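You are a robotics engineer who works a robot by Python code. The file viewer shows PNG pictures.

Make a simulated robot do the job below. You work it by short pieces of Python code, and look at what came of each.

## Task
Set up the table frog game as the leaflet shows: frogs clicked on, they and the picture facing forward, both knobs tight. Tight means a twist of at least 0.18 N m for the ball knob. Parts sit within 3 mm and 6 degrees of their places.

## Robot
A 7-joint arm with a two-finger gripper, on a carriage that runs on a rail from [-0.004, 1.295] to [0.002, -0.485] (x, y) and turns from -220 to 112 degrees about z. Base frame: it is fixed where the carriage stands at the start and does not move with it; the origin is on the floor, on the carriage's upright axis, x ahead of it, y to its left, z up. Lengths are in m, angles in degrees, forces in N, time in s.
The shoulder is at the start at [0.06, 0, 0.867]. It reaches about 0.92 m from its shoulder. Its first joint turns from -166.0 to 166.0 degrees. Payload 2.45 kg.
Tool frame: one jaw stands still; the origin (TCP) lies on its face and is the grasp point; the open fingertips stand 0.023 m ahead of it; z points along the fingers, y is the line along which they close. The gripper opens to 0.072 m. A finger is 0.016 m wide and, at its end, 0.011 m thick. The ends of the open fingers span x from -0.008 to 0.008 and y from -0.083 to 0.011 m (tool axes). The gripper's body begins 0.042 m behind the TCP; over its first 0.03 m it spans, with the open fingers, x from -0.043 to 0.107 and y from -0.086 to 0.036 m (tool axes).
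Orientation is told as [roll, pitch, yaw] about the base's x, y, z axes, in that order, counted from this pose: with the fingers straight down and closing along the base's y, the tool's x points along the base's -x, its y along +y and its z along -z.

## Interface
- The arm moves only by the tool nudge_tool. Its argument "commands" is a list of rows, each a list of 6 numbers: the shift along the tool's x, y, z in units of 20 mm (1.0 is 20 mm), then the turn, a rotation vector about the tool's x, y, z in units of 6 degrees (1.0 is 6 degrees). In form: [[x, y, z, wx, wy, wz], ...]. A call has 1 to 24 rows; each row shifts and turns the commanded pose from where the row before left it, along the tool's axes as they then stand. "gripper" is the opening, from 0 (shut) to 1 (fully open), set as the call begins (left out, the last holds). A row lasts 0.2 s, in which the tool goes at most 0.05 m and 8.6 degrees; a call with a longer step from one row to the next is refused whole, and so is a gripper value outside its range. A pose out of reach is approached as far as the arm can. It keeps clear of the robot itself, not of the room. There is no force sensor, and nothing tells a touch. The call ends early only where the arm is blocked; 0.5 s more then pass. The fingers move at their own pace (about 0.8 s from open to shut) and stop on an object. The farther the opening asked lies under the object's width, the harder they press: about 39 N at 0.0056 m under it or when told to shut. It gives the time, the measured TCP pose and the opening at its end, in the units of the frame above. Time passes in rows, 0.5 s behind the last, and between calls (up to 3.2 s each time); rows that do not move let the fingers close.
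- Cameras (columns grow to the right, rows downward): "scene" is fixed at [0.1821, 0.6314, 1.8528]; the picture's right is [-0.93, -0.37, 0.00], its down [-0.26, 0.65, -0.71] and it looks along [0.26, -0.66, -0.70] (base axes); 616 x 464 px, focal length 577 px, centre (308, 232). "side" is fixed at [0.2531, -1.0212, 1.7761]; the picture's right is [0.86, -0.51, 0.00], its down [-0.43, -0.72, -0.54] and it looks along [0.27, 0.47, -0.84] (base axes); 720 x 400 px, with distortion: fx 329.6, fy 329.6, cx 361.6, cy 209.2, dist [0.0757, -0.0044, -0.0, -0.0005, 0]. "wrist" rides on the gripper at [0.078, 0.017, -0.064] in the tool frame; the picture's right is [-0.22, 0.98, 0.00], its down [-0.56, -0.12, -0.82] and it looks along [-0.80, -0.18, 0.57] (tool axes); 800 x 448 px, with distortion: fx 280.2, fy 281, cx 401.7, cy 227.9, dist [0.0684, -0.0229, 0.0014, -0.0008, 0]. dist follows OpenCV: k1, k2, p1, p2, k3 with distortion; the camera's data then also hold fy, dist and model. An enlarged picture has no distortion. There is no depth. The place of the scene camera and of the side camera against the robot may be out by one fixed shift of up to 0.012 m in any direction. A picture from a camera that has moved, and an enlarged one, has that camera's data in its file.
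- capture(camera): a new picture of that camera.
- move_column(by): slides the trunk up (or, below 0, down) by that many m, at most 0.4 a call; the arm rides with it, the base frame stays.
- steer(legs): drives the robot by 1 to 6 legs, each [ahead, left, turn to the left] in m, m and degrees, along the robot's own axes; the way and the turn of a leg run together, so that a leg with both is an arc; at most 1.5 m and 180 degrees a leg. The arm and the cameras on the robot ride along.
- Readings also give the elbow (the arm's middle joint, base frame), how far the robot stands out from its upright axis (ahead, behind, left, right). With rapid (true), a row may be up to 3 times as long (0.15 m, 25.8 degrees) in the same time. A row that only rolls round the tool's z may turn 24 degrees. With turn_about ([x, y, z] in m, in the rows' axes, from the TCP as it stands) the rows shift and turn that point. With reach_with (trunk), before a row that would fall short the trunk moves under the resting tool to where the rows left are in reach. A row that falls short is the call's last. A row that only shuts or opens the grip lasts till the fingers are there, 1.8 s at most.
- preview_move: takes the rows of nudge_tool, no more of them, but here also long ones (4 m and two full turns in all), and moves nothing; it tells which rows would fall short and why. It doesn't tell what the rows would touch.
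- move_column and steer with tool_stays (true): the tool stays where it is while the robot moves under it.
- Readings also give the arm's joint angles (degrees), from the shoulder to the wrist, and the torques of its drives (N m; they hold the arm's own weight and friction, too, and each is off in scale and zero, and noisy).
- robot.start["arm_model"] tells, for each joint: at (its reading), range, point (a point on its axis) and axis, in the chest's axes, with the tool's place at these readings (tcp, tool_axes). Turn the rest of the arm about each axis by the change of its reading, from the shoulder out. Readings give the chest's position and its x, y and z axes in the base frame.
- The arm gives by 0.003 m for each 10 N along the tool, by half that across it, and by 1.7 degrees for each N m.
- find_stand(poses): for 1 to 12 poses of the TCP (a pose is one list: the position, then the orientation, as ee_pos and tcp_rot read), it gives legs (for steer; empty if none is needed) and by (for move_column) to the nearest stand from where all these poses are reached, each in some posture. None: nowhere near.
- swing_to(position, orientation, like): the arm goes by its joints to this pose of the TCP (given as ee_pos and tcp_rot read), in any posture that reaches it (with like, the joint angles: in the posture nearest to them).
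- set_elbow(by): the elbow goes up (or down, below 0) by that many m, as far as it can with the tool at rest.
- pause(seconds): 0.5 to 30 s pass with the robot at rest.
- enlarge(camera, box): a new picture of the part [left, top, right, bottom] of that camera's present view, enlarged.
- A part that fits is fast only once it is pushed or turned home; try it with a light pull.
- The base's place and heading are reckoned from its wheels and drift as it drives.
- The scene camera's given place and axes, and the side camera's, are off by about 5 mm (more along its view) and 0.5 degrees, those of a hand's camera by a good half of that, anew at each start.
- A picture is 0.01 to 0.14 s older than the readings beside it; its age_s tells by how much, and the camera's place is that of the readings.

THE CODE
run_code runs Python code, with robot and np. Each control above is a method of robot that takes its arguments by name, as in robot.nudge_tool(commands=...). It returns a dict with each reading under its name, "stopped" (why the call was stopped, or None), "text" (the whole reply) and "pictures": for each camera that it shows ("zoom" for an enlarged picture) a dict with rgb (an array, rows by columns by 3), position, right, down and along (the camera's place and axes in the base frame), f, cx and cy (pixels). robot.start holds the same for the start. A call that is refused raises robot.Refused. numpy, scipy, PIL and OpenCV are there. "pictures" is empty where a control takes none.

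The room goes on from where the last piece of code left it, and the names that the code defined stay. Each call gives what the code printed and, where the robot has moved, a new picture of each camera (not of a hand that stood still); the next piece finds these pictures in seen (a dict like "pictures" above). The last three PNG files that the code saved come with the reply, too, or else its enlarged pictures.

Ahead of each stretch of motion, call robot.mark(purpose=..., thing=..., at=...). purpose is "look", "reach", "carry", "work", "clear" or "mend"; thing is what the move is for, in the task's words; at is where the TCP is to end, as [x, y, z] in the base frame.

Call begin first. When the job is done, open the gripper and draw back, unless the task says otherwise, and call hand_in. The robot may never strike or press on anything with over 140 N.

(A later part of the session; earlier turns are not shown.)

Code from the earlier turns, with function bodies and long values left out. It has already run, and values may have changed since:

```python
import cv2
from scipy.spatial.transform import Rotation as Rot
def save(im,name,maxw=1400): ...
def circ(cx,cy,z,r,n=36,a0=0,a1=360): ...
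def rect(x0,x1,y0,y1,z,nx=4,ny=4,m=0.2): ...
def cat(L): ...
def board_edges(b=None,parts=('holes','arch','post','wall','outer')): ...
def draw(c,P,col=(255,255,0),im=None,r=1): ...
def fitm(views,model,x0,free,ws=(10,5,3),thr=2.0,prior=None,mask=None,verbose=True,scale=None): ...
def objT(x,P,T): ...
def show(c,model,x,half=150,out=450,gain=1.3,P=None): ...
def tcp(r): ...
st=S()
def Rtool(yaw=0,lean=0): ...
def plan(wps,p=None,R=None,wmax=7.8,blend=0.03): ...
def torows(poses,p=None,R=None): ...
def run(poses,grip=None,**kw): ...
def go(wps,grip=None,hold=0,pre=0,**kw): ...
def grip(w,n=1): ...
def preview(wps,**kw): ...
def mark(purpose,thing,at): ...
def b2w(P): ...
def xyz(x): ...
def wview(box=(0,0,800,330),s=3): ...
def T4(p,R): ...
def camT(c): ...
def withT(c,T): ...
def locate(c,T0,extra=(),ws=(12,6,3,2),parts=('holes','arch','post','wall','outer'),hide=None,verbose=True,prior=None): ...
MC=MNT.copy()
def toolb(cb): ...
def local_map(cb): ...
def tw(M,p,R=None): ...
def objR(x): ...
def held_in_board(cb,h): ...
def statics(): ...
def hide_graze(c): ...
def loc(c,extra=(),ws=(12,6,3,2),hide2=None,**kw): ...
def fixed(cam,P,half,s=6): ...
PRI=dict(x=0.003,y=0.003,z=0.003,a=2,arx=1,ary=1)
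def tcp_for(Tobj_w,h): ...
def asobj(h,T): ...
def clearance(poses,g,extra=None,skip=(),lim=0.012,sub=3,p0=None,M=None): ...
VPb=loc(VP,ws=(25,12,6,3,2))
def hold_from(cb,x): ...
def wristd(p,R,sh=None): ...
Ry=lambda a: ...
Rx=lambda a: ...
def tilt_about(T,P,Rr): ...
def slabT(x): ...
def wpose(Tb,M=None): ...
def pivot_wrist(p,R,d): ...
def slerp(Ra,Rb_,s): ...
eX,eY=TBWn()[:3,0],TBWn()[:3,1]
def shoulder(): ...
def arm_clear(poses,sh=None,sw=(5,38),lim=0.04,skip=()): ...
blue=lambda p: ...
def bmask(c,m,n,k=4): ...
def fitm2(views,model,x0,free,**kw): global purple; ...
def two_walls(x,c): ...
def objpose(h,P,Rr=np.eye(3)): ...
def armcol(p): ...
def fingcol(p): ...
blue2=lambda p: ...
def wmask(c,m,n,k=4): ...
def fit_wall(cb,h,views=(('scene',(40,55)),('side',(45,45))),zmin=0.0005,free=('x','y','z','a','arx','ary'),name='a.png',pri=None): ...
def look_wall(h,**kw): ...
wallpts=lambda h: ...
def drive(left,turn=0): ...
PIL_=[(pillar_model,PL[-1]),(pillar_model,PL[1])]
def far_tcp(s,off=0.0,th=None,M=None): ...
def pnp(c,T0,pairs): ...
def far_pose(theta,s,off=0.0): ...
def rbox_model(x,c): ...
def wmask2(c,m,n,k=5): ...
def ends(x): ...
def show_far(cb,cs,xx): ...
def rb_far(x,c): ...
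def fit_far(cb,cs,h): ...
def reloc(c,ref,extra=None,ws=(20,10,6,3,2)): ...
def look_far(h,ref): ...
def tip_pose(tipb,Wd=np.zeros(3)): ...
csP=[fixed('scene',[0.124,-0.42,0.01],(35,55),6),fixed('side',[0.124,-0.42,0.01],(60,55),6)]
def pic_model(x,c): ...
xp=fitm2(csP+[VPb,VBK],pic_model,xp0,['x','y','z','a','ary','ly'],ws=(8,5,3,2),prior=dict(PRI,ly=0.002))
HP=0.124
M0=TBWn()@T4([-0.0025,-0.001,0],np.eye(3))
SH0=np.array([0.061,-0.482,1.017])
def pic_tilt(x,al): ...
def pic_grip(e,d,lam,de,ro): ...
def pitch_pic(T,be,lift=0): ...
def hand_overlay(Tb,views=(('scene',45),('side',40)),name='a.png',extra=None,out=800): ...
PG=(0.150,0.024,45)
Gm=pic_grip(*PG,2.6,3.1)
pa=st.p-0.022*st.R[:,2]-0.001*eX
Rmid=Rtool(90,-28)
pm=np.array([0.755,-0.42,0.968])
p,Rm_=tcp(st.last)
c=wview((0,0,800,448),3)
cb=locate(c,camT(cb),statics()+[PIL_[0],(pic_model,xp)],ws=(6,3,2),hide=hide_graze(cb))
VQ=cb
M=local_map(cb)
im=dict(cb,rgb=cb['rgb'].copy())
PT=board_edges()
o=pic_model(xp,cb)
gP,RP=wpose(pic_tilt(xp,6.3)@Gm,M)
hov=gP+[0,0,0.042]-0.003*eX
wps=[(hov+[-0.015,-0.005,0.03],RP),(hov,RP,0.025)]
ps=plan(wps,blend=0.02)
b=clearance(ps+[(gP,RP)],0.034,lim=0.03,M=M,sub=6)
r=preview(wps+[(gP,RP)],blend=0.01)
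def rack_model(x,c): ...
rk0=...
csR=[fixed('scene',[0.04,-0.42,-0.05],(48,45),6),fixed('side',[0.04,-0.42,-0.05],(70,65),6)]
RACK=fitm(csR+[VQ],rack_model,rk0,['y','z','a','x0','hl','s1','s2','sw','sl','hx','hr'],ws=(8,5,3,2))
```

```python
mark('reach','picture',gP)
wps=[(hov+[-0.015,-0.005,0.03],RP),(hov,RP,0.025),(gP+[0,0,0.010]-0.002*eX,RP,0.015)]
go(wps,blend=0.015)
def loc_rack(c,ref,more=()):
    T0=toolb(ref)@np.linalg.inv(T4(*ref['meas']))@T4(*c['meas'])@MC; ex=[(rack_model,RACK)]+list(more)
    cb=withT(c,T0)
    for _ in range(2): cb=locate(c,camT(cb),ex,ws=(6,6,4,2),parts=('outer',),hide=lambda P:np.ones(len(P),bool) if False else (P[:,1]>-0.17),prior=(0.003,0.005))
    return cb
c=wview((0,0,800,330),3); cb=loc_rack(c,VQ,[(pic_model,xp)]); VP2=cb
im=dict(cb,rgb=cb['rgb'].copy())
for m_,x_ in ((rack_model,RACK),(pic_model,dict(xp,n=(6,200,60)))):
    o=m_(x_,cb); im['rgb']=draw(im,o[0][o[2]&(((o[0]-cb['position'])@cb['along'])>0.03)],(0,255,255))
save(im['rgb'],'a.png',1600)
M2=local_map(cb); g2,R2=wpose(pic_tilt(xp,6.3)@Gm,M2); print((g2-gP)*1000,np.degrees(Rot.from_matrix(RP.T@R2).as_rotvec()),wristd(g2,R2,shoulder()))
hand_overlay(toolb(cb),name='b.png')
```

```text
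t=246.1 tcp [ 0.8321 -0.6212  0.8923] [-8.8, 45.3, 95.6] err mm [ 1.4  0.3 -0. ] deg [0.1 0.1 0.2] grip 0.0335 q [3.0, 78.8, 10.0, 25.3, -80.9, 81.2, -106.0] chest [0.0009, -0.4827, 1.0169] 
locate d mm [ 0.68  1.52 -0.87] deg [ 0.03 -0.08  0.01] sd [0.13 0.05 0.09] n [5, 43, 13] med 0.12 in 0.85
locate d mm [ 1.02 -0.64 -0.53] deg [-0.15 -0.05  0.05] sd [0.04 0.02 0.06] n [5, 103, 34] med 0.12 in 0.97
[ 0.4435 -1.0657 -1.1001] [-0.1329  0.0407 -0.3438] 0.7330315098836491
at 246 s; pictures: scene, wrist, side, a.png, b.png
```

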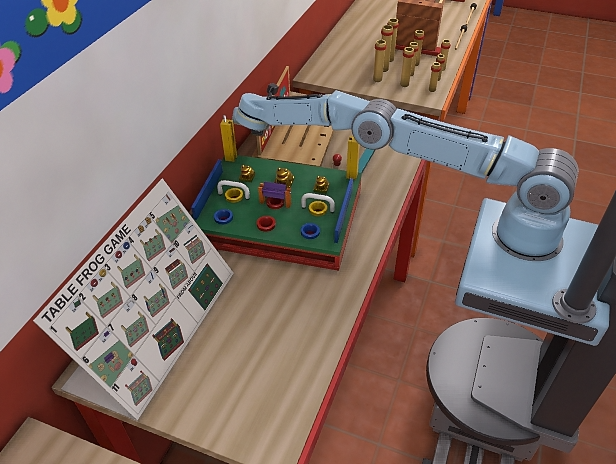

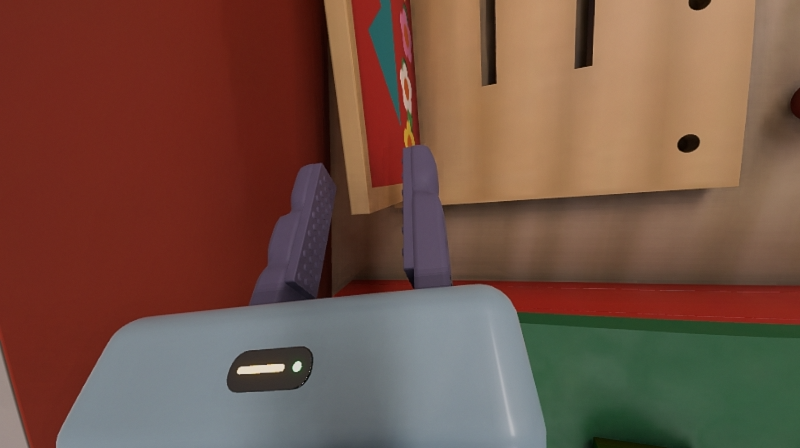

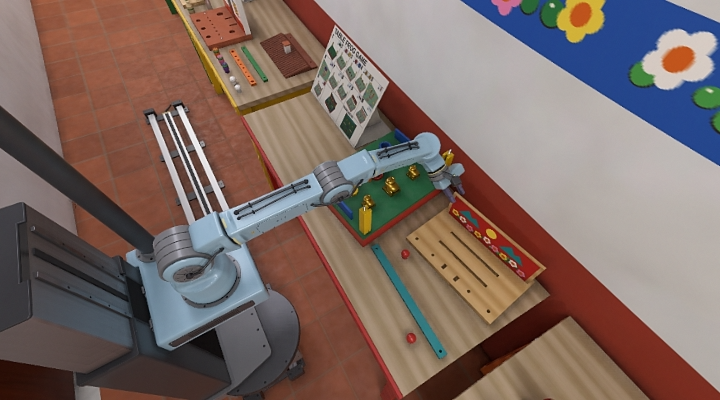

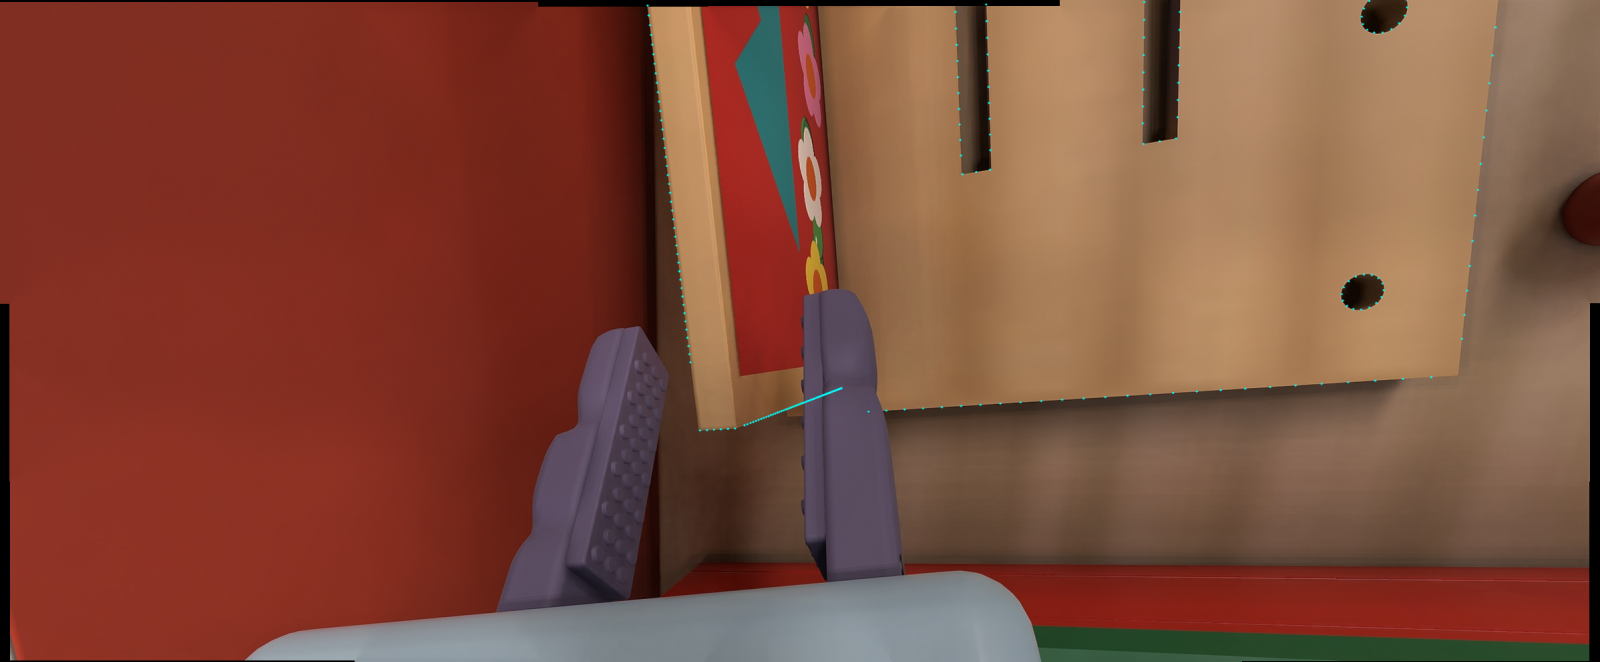

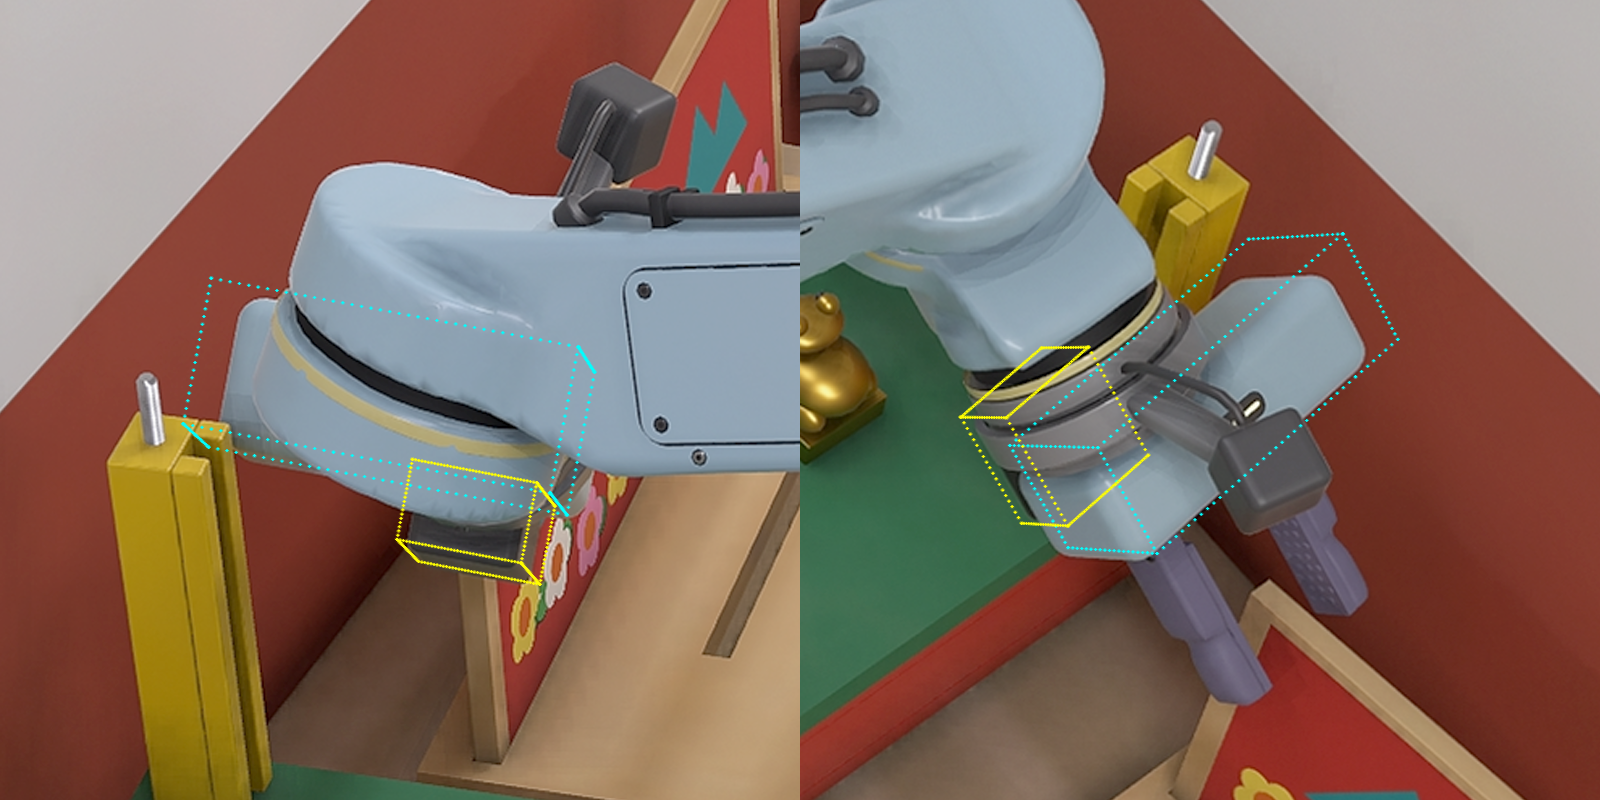

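```python
AL=6.7
g2,R2=wpose(pic_tilt(xp,AL)@Gm,M2); print(wristd(g2,R2,shoulder()))
go([(g2,R2,0.008)]); tq0=st.last['joint torques']; grip(0.009); print(tq0,st.last['joint torques'])
def look_pic(x0,ref,free=('x','y','z','a','arx','ary'),views=(('scene',(45,60)),('side',(65,60))),pri=None,rack=True):
    c=wview((0,0,800,330),3); cb=loc_rack(c,ref)
    P=objR(x0)@[0,0,-0.06]+xyz(x0); cs=[fixed(v,P,hf,6) for v,hf in views]
    def mdl(x,c):
        P,T,V=pic_model(x,c); return P,T,V&(P[:,2]>-0.048)
    x=fitm([cb]+cs,mdl,dict(x0,hv=HP,bot=True,n=(6,160,50)),list(free),ws=(12,6,4,2.5),prior=pri or dict(PRI,arx=2,ary=2),mask=picmask)
    R=objR(x); print('euler',Rot.from_matrix(R).as_euler('xyz',degrees=True).round(2),'bottom ends',((np.array([[0,.17,-HP],[0,-.17,-HP]])@R.T+xyz(x))*1000).round(1).tolist())
    save(np.hstack([cv2.resize(show(c_,mdl,x,hf,600,P=Q),(600,600)) for c_,hf,Q in zip([cb]+cs,(400,330,380),(R@[0,0.14,0]+xyz(x),P,P))]),'a.png',1800)
    return cb,x,cs
def picmask(c,m,n,k=4):
    im=c['rgb']; H,W=im.shape[:2]; res=[]
    for sg in (-1,1):
        q=np.clip((m+sg*k*n).astype(int),0,[W-1,H-1]); res.append(im[q[:,1],q[:,0]].astype(float))
    tan=lambda p:(p[:,0]>1.12*p[:,1])&(p[:,0]<1.6*p[:,1])&(p[:,1]>1.15*p[:,2])&(p[:,0]>60)
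    cool=lambda p:p[:,2]>0.92*p[:,0]
    return (tan(res[0])|tan(res[1]))&~cool(res[0])&~cool(res[1])
cb,xq,cs=look_pic(asobj(xp,pic_tilt(xp,AL)),VP2)
```

```text
0.7314072805771443
t=247.6 tcp [ 0.8327 -0.6214  0.8813] [-8.8, 45.3, 95.6] err mm [0.3 1.  0.2] deg [-0.1  0.   0.3] grip 0.0335 q [2.8, 80.6, 9.9, 23.3, -80.7, 81.2, -106.3] chest [0.0011, -0.4827, 1.0169] 
t=248.5 tcp [ 0.8327 -0.6214  0.8814] [-8.8, 45.3, 95.6] err mm [0.3 1.  0.3] deg [-0.1  0.   0.3] grip 0.0097 q [2.8, 80.6, 9.9, 23.2, -80.7, 81.2, -106.4] chest [0.0011, -0.4827, 1.0169] 
[-0.42, -38.41, -0.19, -9.27, -1.05, -0.21, 0.05] [0.1, -38.78, -0.22, -8.76, -1.08, -0.26, 0.07]
locate d mm [-0.91  0.24  0.85] deg [ 0.06  0.05 -0.02] sd [0.06 0.09 0.08] n [0, 92] med 0.07 in 0.97
locate d mm [-0.04  0.07  0.08] deg [ 0.02  0.02 -0.  ] sd [0.06 0.09 0.08] n [0, 92] med 0.06 in 0.97
x=110.59(0.04) y=-422.46(0.03) z=60.28(0.07) a=0.00(0.01) arx=0.04(0.03) ary=0.32(0.03) | n [34, 109, 228] med 0.08 in 0.95
euler [ 0.08 -6.38 -0.39] bottom ends [[125.5, -252.4, -62.7], [123.2, -592.4, -63.2]]
at 249 s; pictures: scene, wrist, side, a.png
```

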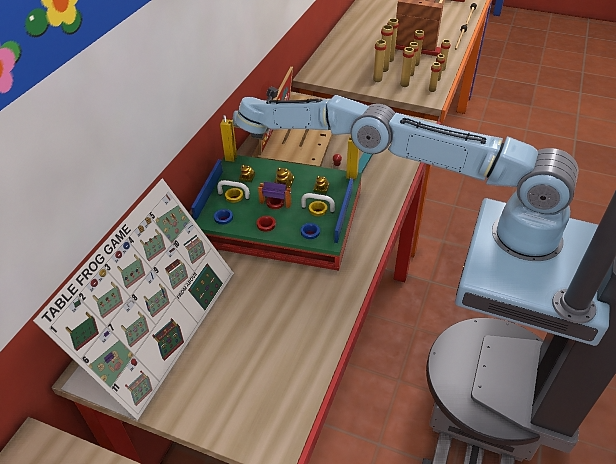

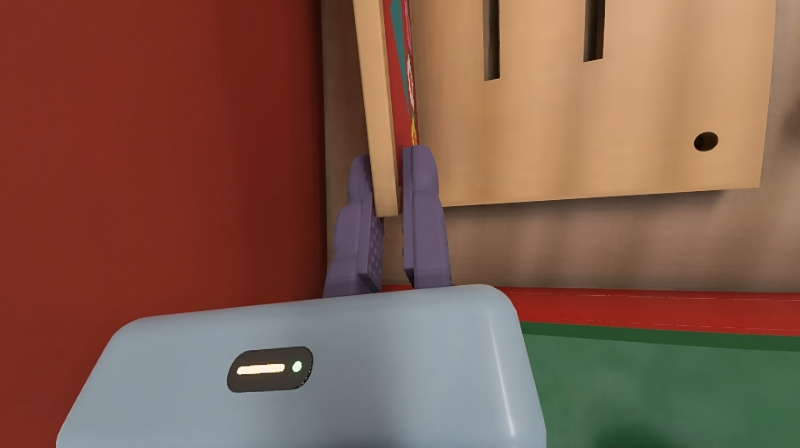

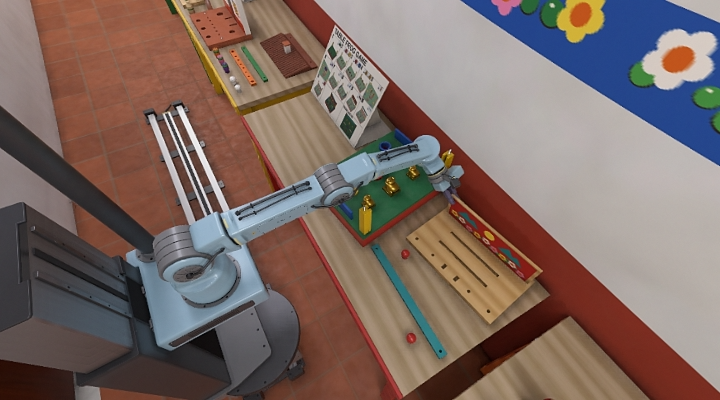

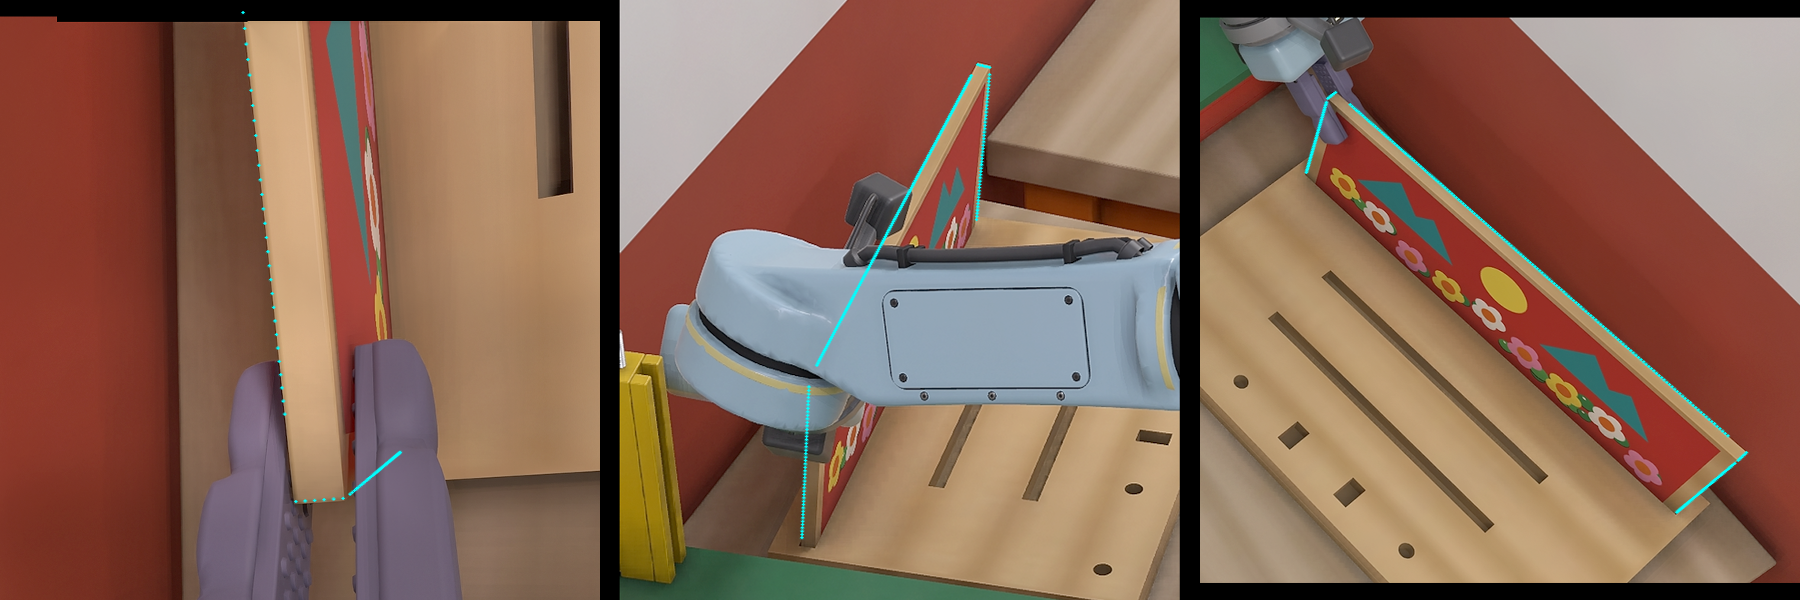

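```python
M3=M2
def pic_pose(al,be,lift,mo,M=None): return wpose(pitch_pic(pic_tilt(xp,al),be,lift)@pic_grip(*PG,2.6*(1-mo),3.1*(1-mo)),M3 if M is None else M)
seq=[(6.7,0.8,0.0003,0),(6.7,1.8,0.001,0),(7.0,2.6,0.0025,0.2),(7.7,2.8,0.004,0.6),(8.4,2.8,0.005,1.0)]
PS=[pic_pose(*s) for s in seq]; print([round(wristd(*q,shoulder()),4) for q in PS])
b=clearance(PS,0.009,skip=('picture',),lim=0.02,M=M3); r=robot.preview_move(commands=torows(PS)); print(r['text'][:100])
assert min(v[0] for v in b.values())>0.004 and 'every row' in r['text']
mark('carry','picture',b2w([0.005,-0.155,0.115]))
grip(0.0057); run(PS); print(st.last['joint torques'])
cb,xq,cs=look_pic(asobj(xp,pitch_pic(pic_tilt(xp,8.4),2.2,0.004)),cb,pri=dict(PRI,arx=3,ary=3,z=0.006))
```

```text
[np.float64(0.7309), np.float64(0.7304), np.float64(0.7306), np.float64(0.7311), np.float64(0.7317)]
clearance: body-pillarL 5.7@3 | rows 5
every row is in reach
t=249.7 tcp [ 0.8317 -0.6197  0.8813] [-8.7, 45.2, 94.9] err mm [-0.7  2.7  0.2] deg [-0.7 -0.   0.8] grip 0.0084 q [2.6, 81.5, 9.7, 21.1, -80.6, 82.8, -107.6] chest [0.0012, -0.4826, 1.0168] 
t=251.2 tcp [ 0.8295 -0.6164  0.885 ] [-12.0, 46.9, 89.4] err mm [ 0.8  1.  -0.8] deg [ 0.1 -0.4 -0.1] grip 0.0081 q [1.5, 81.2, 7.6, 21.9, -81.7, 84.1, -103.0] chest [0.0013, -0.4828, 1.0168] 
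[-1.0, -41.88, 0.45, -9.16, -1.35, -0.46, 0.21]
locate d mm [-0.14 -0.31 -0.34] deg [ 0.17 -0.22  0.11] sd [0.33 0.73 0.62] n [11, 46] med 0.55 in 0.72
locate d mm [-2.16 -1.87  0.13] deg [0.24 0.14 0.6 ] sd [0.07 0.11 0.09] n [0, 88] med 0.11 in 1.00
x=107.80(0.07) y=-418.73(0.03) z=65.11(0.10) a=0.64(0.02) arx=2.09(0.03) ary=0.83(0.06) | n [0, 107, 228] med 0.09 in 0.98
euler [-0.14 -7.57  0.23] bottom ends [[123.5, -249.0, -58.2], [124.8, -589.0, -57.4]]
at 251 s; pictures: scene, wrist, side, a.png
```

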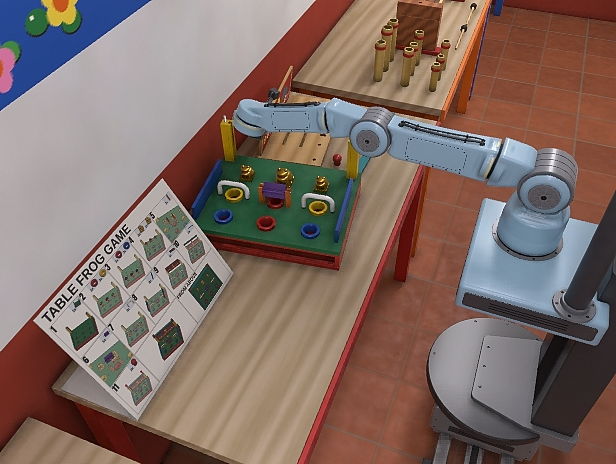

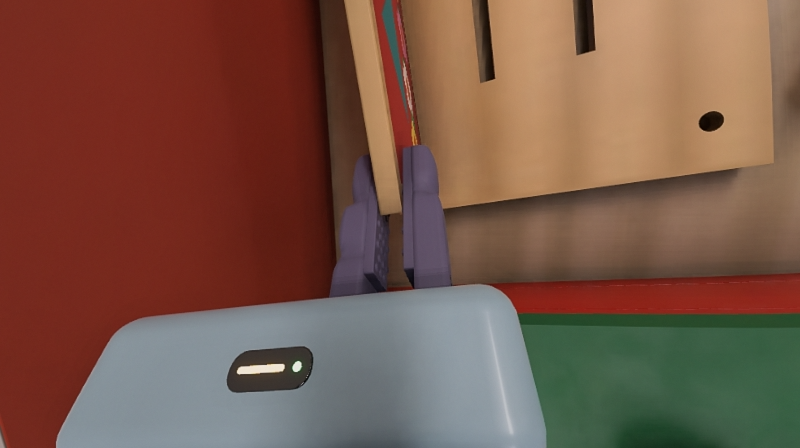

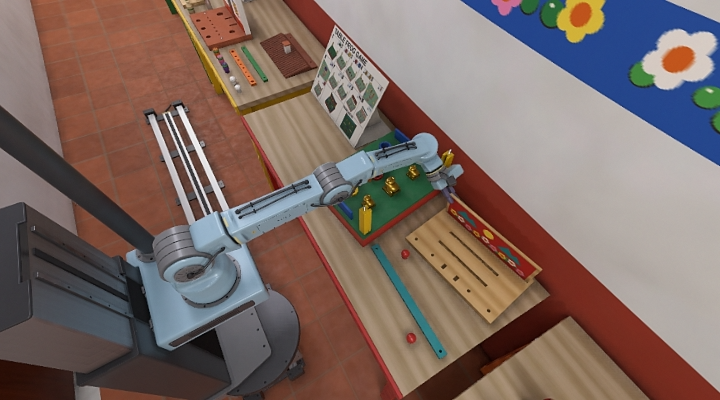

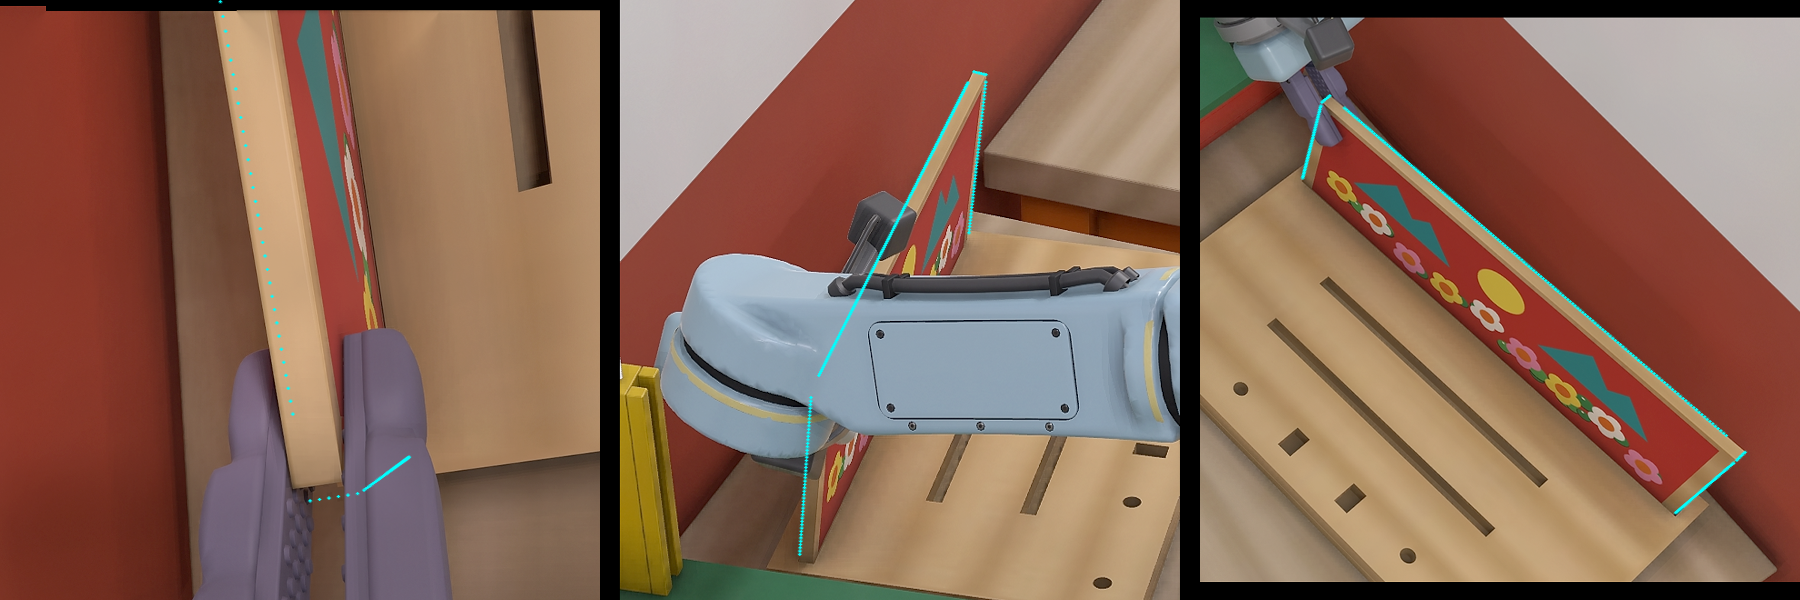

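```python
RACK0=dict(RACK)
def fit_rack(x0):
    csR=[fixed('scene',[0.04,-0.42,-0.05],(48,45),6),fixed('side',[0.04,-0.42,-0.05],(70,65),6)]
    x=fitm(csR,rack_model,dict(x0,arx=x0.get('arx',0),ary=x0.get('ary',0)),['x','y','z','a','arx','ary'],ws=(14,8,5,3,2),mask=lambda c,m,n:picmask(c,m,n))
    save(np.hstack([cv2.resize(show(c,rack_model,x,hf,700,P=[0.04,-0.42,-0.05]),(700,700)) for c,hf in zip(csR,(270,390))]),'b.png',1600); return x
RACK=fit_rack(RACK); print({k:RACK0[k] for k in 'xyza'})
c=cb; T0=toolb(VP2)@np.linalg.inv(T4(*VP2['meas']))@T4(*c['meas'])@MC
cb=loc_rack(c,VP2); VP3=cb
def pmdl(x,c):
    P,T,V=pic_model(x,c); return P,T,V&(P[:,2]>-0.048)
xq=fitm([cb]+cs,pmdl,xq,['x','y','z','a','arx','ary'],ws=(6,4,2.5),prior=PRI,mask=picmask)
print('euler',Rot.from_matrix(objR(xq)).as_euler('xyz',degrees=True).round(2),((np.array([[0,.17,-HP],[0,-.17,-HP]])@objR(xq).T+xyz(xq))*1000).round(1).tolist())
h=hold_from(cb,xq); Gnow=np.linalg.inv(T4(xyz(h),objR(h))); print('tip in panel',(Gnow@[0,-0.0051,0.023,1])[:3]*1000,'tool z in panel',Gnow[:3,2],'y',Gnow[:3,1])
```

```text
x=-0.20(0.02) y=-420.50(0.02) z=-51.23(0.03) a=0.36(0.01) arx=0.04(0.01) ary=0.03(0.02) | n [150, 338] med 0.11 in 1.00
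{'x': 0, 'y': -0.42160494767921597, 'z': -0.05129243160359506, 'a': -0.35174024662910763}
locate d mm [-0.96 -0.47  0.05] deg [0.17 0.13 0.07] sd [0.06 0.11 0.07] n [11, 88] med 0.11 in 1.00
locate d mm [-0.09  0.18  0.15] deg [ 0.05  0.03 -0.01] sd [0.06 0.1  0.07] n [11, 88] med 0.08 in 1.00
x=107.76(0.04) y=-418.67(0.02) z=65.18(0.07) a=0.62(0.01) arx=2.04(0.02) ary=0.85(0.03) | n [34, 106, 229] med 0.11 in 0.97
euler [-0.19 -7.55  0.21] [[123.5, -249.0, -58.3], [124.6, -589.0, -57.2]]
tip in panel [  0.0175 151.0461 -22.4535] tool z in panel [ 0.0001 -0.7354 -0.6776] y [-0.9999  0.0078 -0.0086]
at 251 s; pictures: b.png
```

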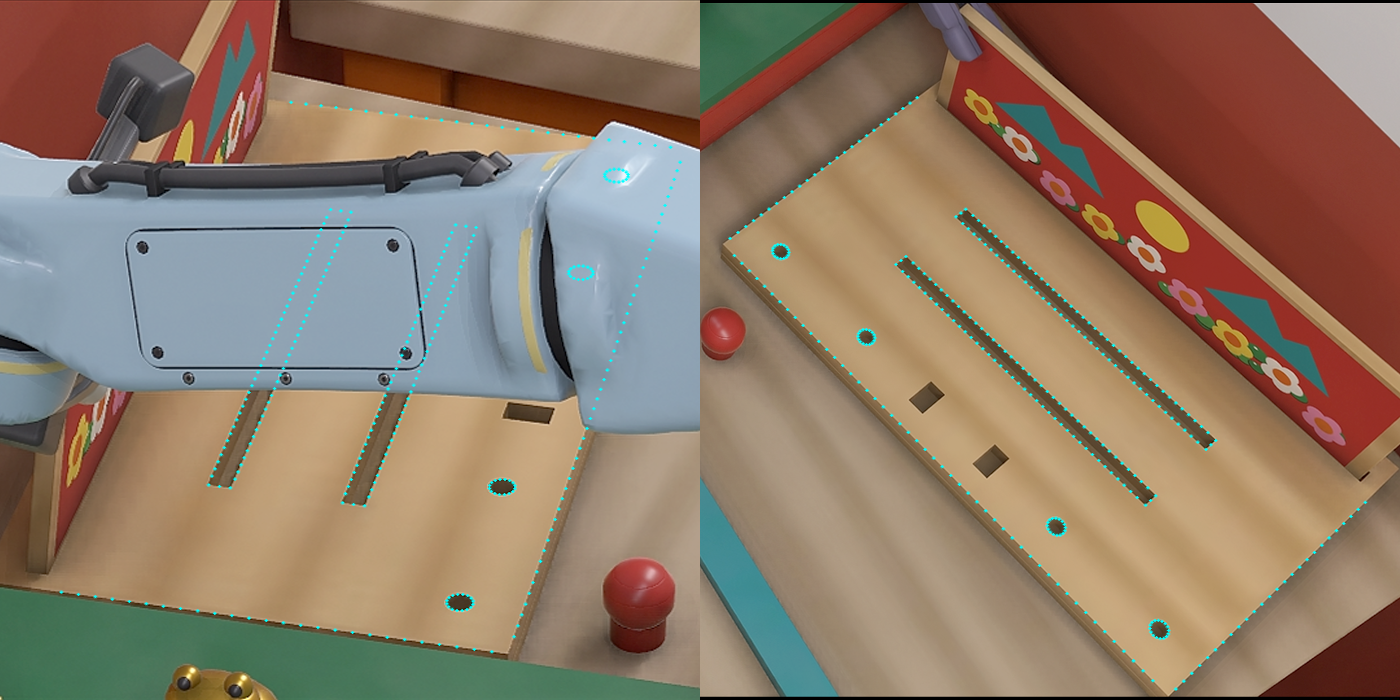

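```python
M=local_map(cb); Tq=T4(xyz(xq),objR(xq))
PS=[tcp_for(M@pitch_pic(Tq,be,l),h) for be,l in ((0.3,0.003),(0.6,0.008),(0.8,0.015),(0.8,0.021))]
print([round(wristd(*q,shoulder()),4) for q in PS]); b=clearance(PS,0.009,skip=('picture',),lim=0.02,M=M); r=robot.preview_move(commands=torows(PS)); print(r['text'][:100])
assert min(v[0] for v in b.values())>0.004 and 'every row' in r['text']
grip(0.0); run(PS); print(st.last['joint torques'])
cb,xq,cs=look_pic(asobj(xp,pitch_pic(Tq,0,0.021)),VP3,pri=dict(PRI,arx=3,ary=3,z=0.006))
h2=hold_from(cb,xq); Gnow=np.linalg.inv(T4(xyz(h2),objR(h2))); print('tip in panel',(Gnow@[0,-0.0051,0.023,1])[:3]*1000,'tool z in panel',Gnow[:3,2],'y',Gnow[:3,1])
```

```text
[np.float64(0.731), np.float64(0.7302), np.float64(0.7292), np.float64(0.7285)]
clearance: body-pillarL 7.7@4, body-studL 17.0@4 | rows 4
every row is in reach
t=256.3 tcp [ 0.8294 -0.6166  0.885 ] [-12.0, 46.9, 89.4] err mm [ 0.7  0.8 -0.8] deg [ 0.1 -0.4 -0.1] grip 0.0081 q [1.6, 81.1, 7.6, 22.0, -81.7, 84.1, -102.9] chest [0.0012, -0.4828, 1.0169] 
t=258.3 tcp [ 0.8251 -0.6158  0.9075] [-12.0, 48.0, 89.2] err mm [-0.6  0.2  0.8] deg [-0.  -0.1 -0.2] grip 0.0081 q [1.4, 77.2, 6.7, 27.5, -82.1, 83.4, -100.9] chest [0.0011, -0.4827, 1.0169] 
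[0.32, -40.39, -0.49, -8.7, -1.73, -0.41, 0.17]
locate d mm [1.94 0.01 0.66] deg [-0.16 -0.07 -0.2 ] sd [0.15 0.21 0.13] n [13, 49] med 0.13 in 0.81
locate d mm [ 0.31 -0.21 -0.33] deg [-0.06 -0.09  0.  ] sd [0.14 0.21 0.12] n [13, 49] med 0.11 in 0.81
x=101.64(0.17) y=-418.49(0.06) z=81.30(0.29) a=-1.30(0.05) arx=0.50(0.12) ary=-1.21(0.06) | n [22, 167, 190] med 0.69 in 0.68
euler [ 0.51 -8.75 -1.11] bottom ends [[123.6, -247.8, -39.7], [117.5, -587.7, -42.8]]
tip in panel [ -2.7941 152.1629 -18.0868] tool z in panel [ 0.0058 -0.7523 -0.6588] y [-0.9998 -0.0179  0.0116]
at 258 s; pictures: scene, wrist, side, a.png
```

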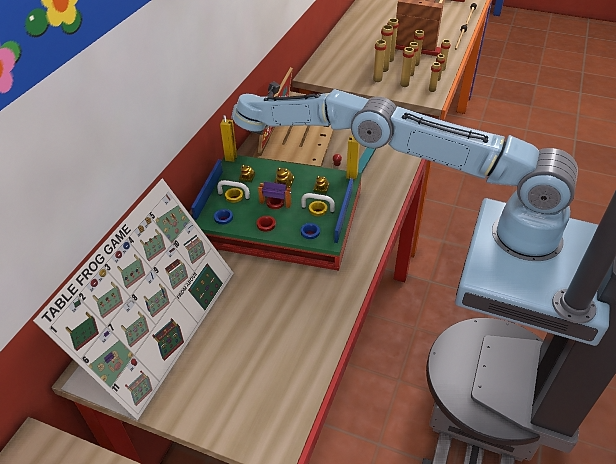

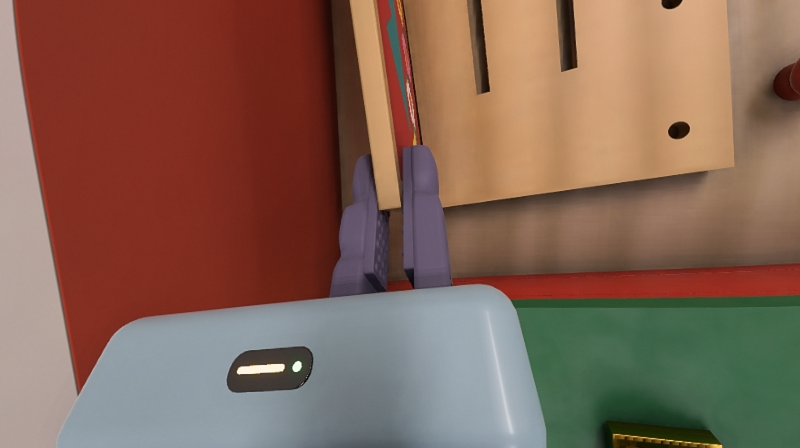

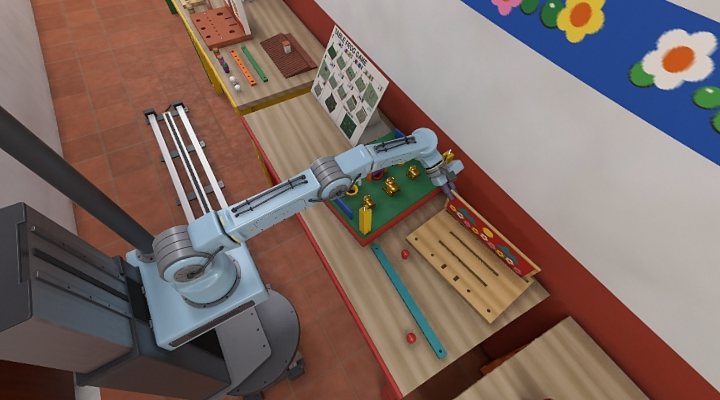

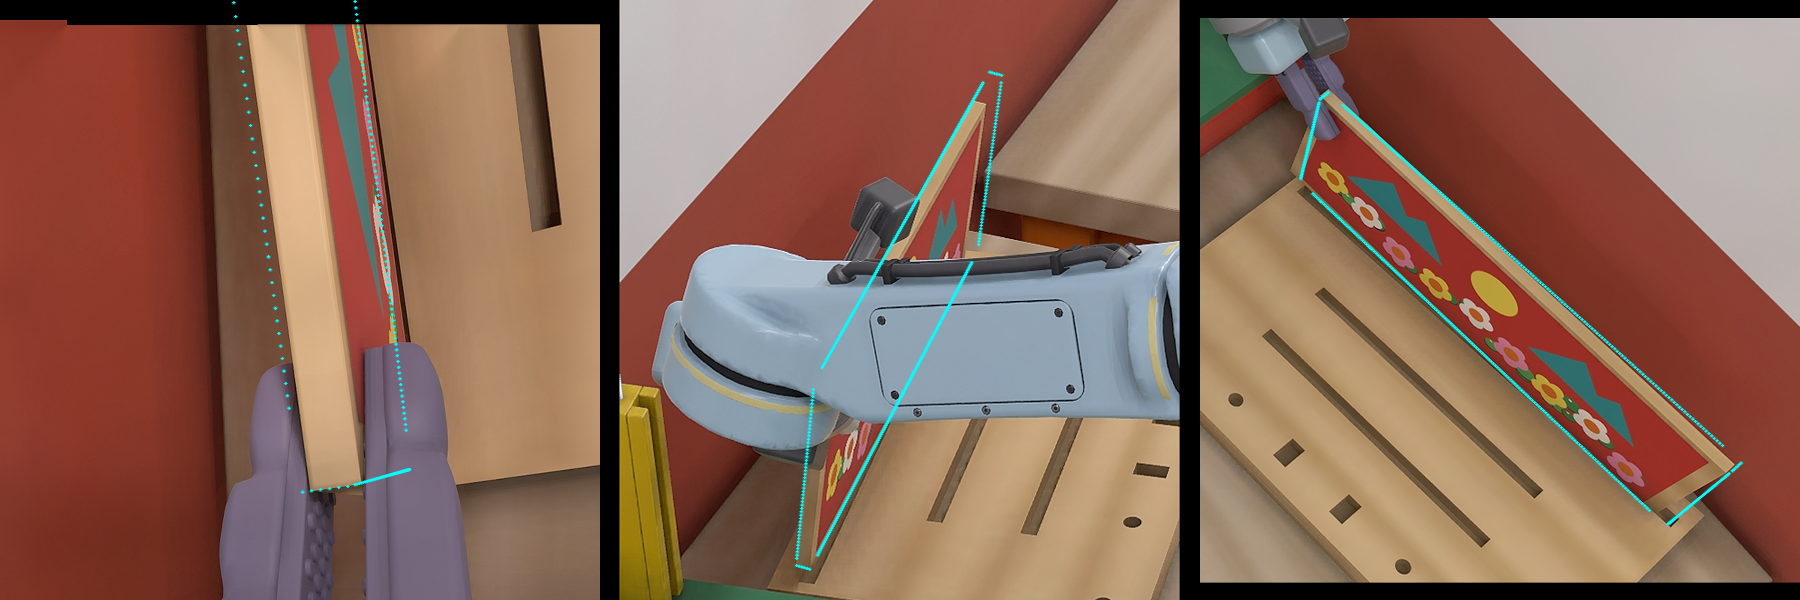

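```python
VP4=cb
Tg=T4(xyz(xq),objR(xq)); Tg=pitch_pic(Tq,0,0.021)@tilt_about(np.eye(4),[0,0.16,-0.012],Rx(3.8))
xq=fitm([cb]+cs,pmdl,dict(asobj(xq,Tg)),['x','y','z','a','arx','ary'],ws=(16,10,6,4,2.5),prior=dict(PRI,arx=3,ary=2,z=0.006,y=0.006),mask=picmask)
def pic_report(cb,xq,cs):
    R=objR(xq); print('euler',Rot.from_matrix(R).as_euler('xyz',degrees=True).round(2),'bottom ends',((np.array([[0,.17,-HP],[0,-.17,-HP]])@R.T+xyz(xq))*1000).round(1).tolist())
    h2=hold_from(cb,xq); Gnow=np.linalg.inv(T4(xyz(h2),objR(h2))); print('tip in panel',((Gnow@[0,-0.0051,0.023,1])[:3]*1000).round(1),'lean %.1f'%np.degrees(np.arctan2(-Gnow[1,2],-Gnow[2,2])),'y',Gnow[:3,1].round(3))
    P=R@[0,0,-0.06]+xyz(xq)
    save(np.hstack([cv2.resize(show(c_,pmdl,xq,hf,600,P=Q),(600,600)) for c_,hf,Q in zip([cb]+cs,(400,330,380),(R@[0,0.14,0]+xyz(xq),P,P))]),'a.png',1800); return h2
h=pic_report(cb,xq,cs)
for l in st.log[-6:]: print(l[2]['clock'],l[2]['joint torques'])
```

```text
x=106.20(0.06) y=-418.56(0.02) z=73.42(0.09) a=0.48(0.01) arx=1.84(0.03) ary=1.08(0.02) | n [68, 145, 271] med 0.16 in 0.85
euler [ 5.39 -6.52  0.78] bottom ends [[116.0, -237.5, -33.4], [124.2, -575.9, -65.1]]
tip in panel [ -0.8 150.9 -23.3] lean 53.9 y [-1.     0.012 -0.029]
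247.6 [-0.42, -38.41, -0.19, -9.27, -1.05, -0.21, 0.05]
248.5 [0.1, -38.78, -0.22, -8.76, -1.08, -0.26, 0.07]
249.7 [-0.68, -39.1, -0.11, -9.09, -1.33, -0.68, -0.22]
251.2 [-1.0, -41.88, 0.45, -9.16, -1.35, -0.46, 0.21]
256.3 [-1.27, -40.95, -0.26, -9.34, -1.39, -0.36, 0.19]
258.3 [0.32, -40.39, -0.49, -8.7, -1.73, -0.41, 0.17]
at 258 s; pictures: a.png
```

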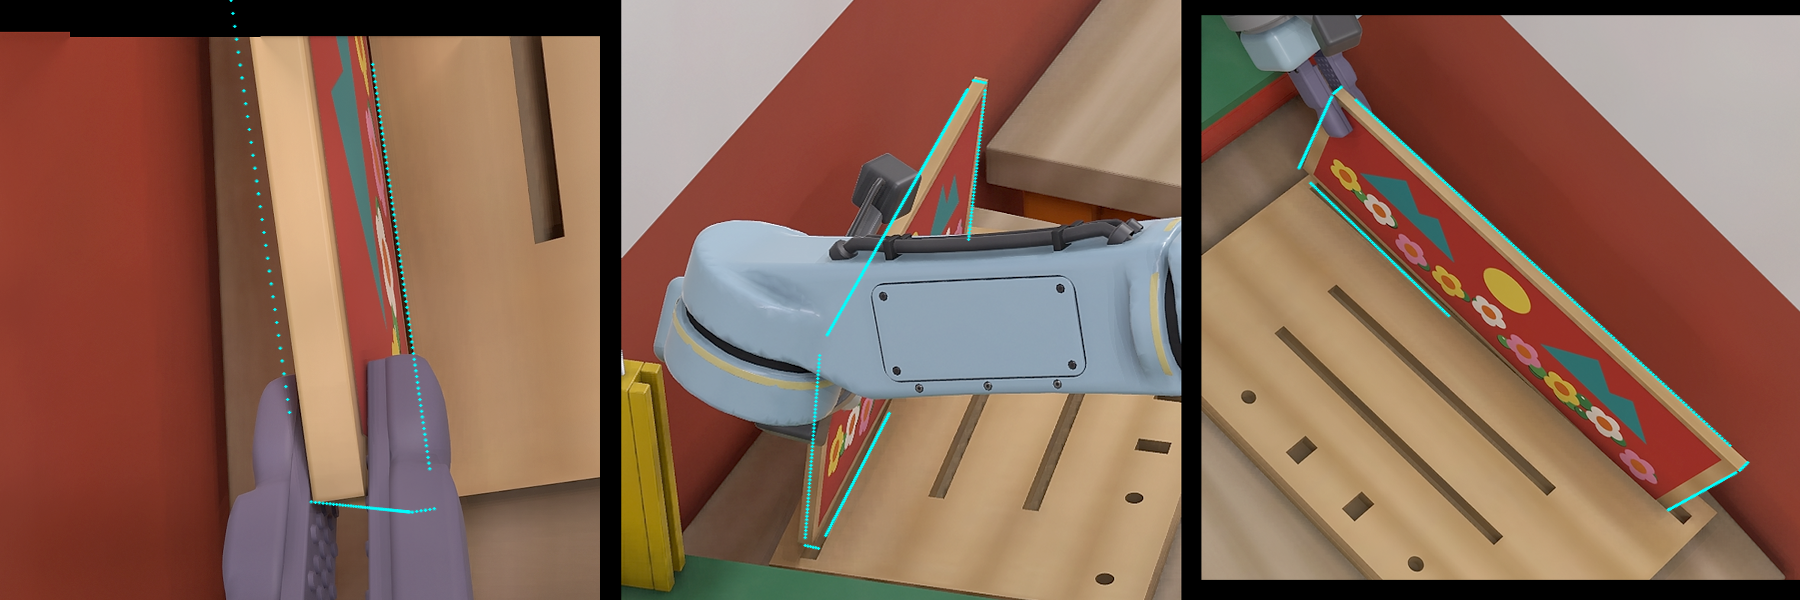

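```python
RACK=fit_rack(RACK)
c=wview((0,0,800,330),3); cb=loc_rack(c,VP3); cb=loc_rack(c,cb); VP4=cb
P=objR(xq)@[0,0,-0.06]+xyz(xq); cs=[fixed(v,P,hf,6) for v,hf in (('scene',(45,60)),('side',(65,60)))]
def pmdl(x,c):
    P,T,V=pic_model(x,c); L=(P-xyz(x))@objR(x)
    return P,T,V&(P[:,2]>-0.048)&~((L[:,2]<-HP+1e-4)&(P[:,2]<-0.025))
def paint_model(x,c):
    # outline of the painted field on the front face
    P,T=rect(-x['pl'],x['pl'],-HP+x['pb'],-x['pt'],0,60,30,0.03); P=np.c_[np.full(len(P),-x['lx']/2-0.0003),P[:,0],P[:,1]]; T=np.c_[np.zeros(len(T)),T[:,0],T[:,1]]
    P,T=objT(x,P,T); d=c['position']-P; d/=np.linalg.norm(d,axis=1,keepdims=True)
    return P,T,(-d@objR(x)[:,0]>0.15)&(P[:,2]>-0.046)
pz=fitm(csP+[VPb,VQ],paint_model,dict(xp,pl=0.16,pt=0.006,pb=0.0),['pl','pt'],ws=(12,6,3,2))
def pall(x,c):
    a=pmdl(x,c); b=paint_model(x,c); L=(b[0]-xyz(x))@objR(x); b=(b[0],b[1],b[2]&(L[:,2]>-HP+0.012))
    return tuple(np.concatenate([a[i],b[i]]) for i in range(3))
xq=dict(xq,pl=pz['pl'],pt=pz['pt'],pb=0.0)
T0=held_in_board(cb,h2 if False else hold_from(VP3,asobj(xq,Tq)))@tilt_about(np.eye(4),[0,0.16,-0.012],Rx(5.5))
xq=fitm([cb]+cs,pall,asobj(xq,T0),['x','y','z','a','arx','ary'],ws=(16,10,6,4,2.5),prior=dict(PRI,arx=3,ary=2,z=0.006,y=0.006),mask=picmask)
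def pic_report(cb,xq,cs):
    R=objR(xq); print('euler',Rot.from_matrix(R).as_euler('xyz',degrees=True).round(2),'bottom ends',((np.array([[0,.17,-HP],[0,-.17,-HP]])@R.T+xyz(xq))*1000).round(1).tolist())
    h2=hold_from(cb,xq); Gnow=np.linalg.inv(T4(xyz(h2),objR(h2))); print('tip in panel',((Gnow@[0,-0.0051,0.023,1])[:3]*1000).round(1),'lean %.1f'%np.degrees(np.arctan2(-Gnow[1,2],-Gnow[2,2])),'y',Gnow[:3,1].round(3))
    P=R@[0,0,-0.06]+xyz(xq); Q0=toolb(cb)[:3,:3]@[0.012,-0.005,0.02]+toolb(cb)[:3,3]
    save(np.hstack([cv2.resize(show(c_,pall,xq,hf,600,P=Q),(600,600)) for c_,hf,Q in zip([cb]+cs,(400,330,380),(Q0,P,P))]),'a.png',1800); return h2
h=pic_report(cb,xq,cs)
```

```text
x=0.04(0.03) y=-420.45(0.02) z=-51.69(0.07) a=0.44(0.01) arx=0.20(0.02) ary=0.00(0.02) | n [167, 338] med 0.12 in 1.00
locate d mm [1.91 0.08 0.74] deg [-0.2  -0.05 -0.27] sd [0.14 0.21 0.12] n [13, 51] med 0.13 in 0.78
locate d mm [ 0.16 -0.25 -0.24] deg [-0.07 -0.05  0.01] sd [0.13 0.21 0.11] n [13, 50] med 0.09 in 0.79
locate d mm [ 0.05 -0.26 -0.16] deg [-0.06 -0.02  0.02] sd [0.12 0.21 0.11] n [13, 50] med 0.08 in 0.79
locate d mm [ 0.01 -0.26 -0.12] deg [-0.06 -0.01  0.02] sd [0.12 0.21 0.11] n [13, 50] med 0.08 in 0.79
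pl=159.88(0.01) pt=4.65(0.02) | n [97, 112, 29, 32] med 0.21 in 0.97
x=101.38(0.08) y=-419.10(0.03) z=79.98(0.12) a=0.10(0.01) arx=0.64(0.03) ary=-3.23(0.04) | n [44, 117, 329] med 0.28 in 0.76
euler [  5.17 -10.81   0.25] bottom ends [[120.9, -238.5, -26.3], [128.1, -577.1, -56.4]]
tip in panel [  0.7 150.7 -29.7] lean 53.5 y [-0.999  0.009  0.047]
at 258 s; pictures: b.png, a.png
```

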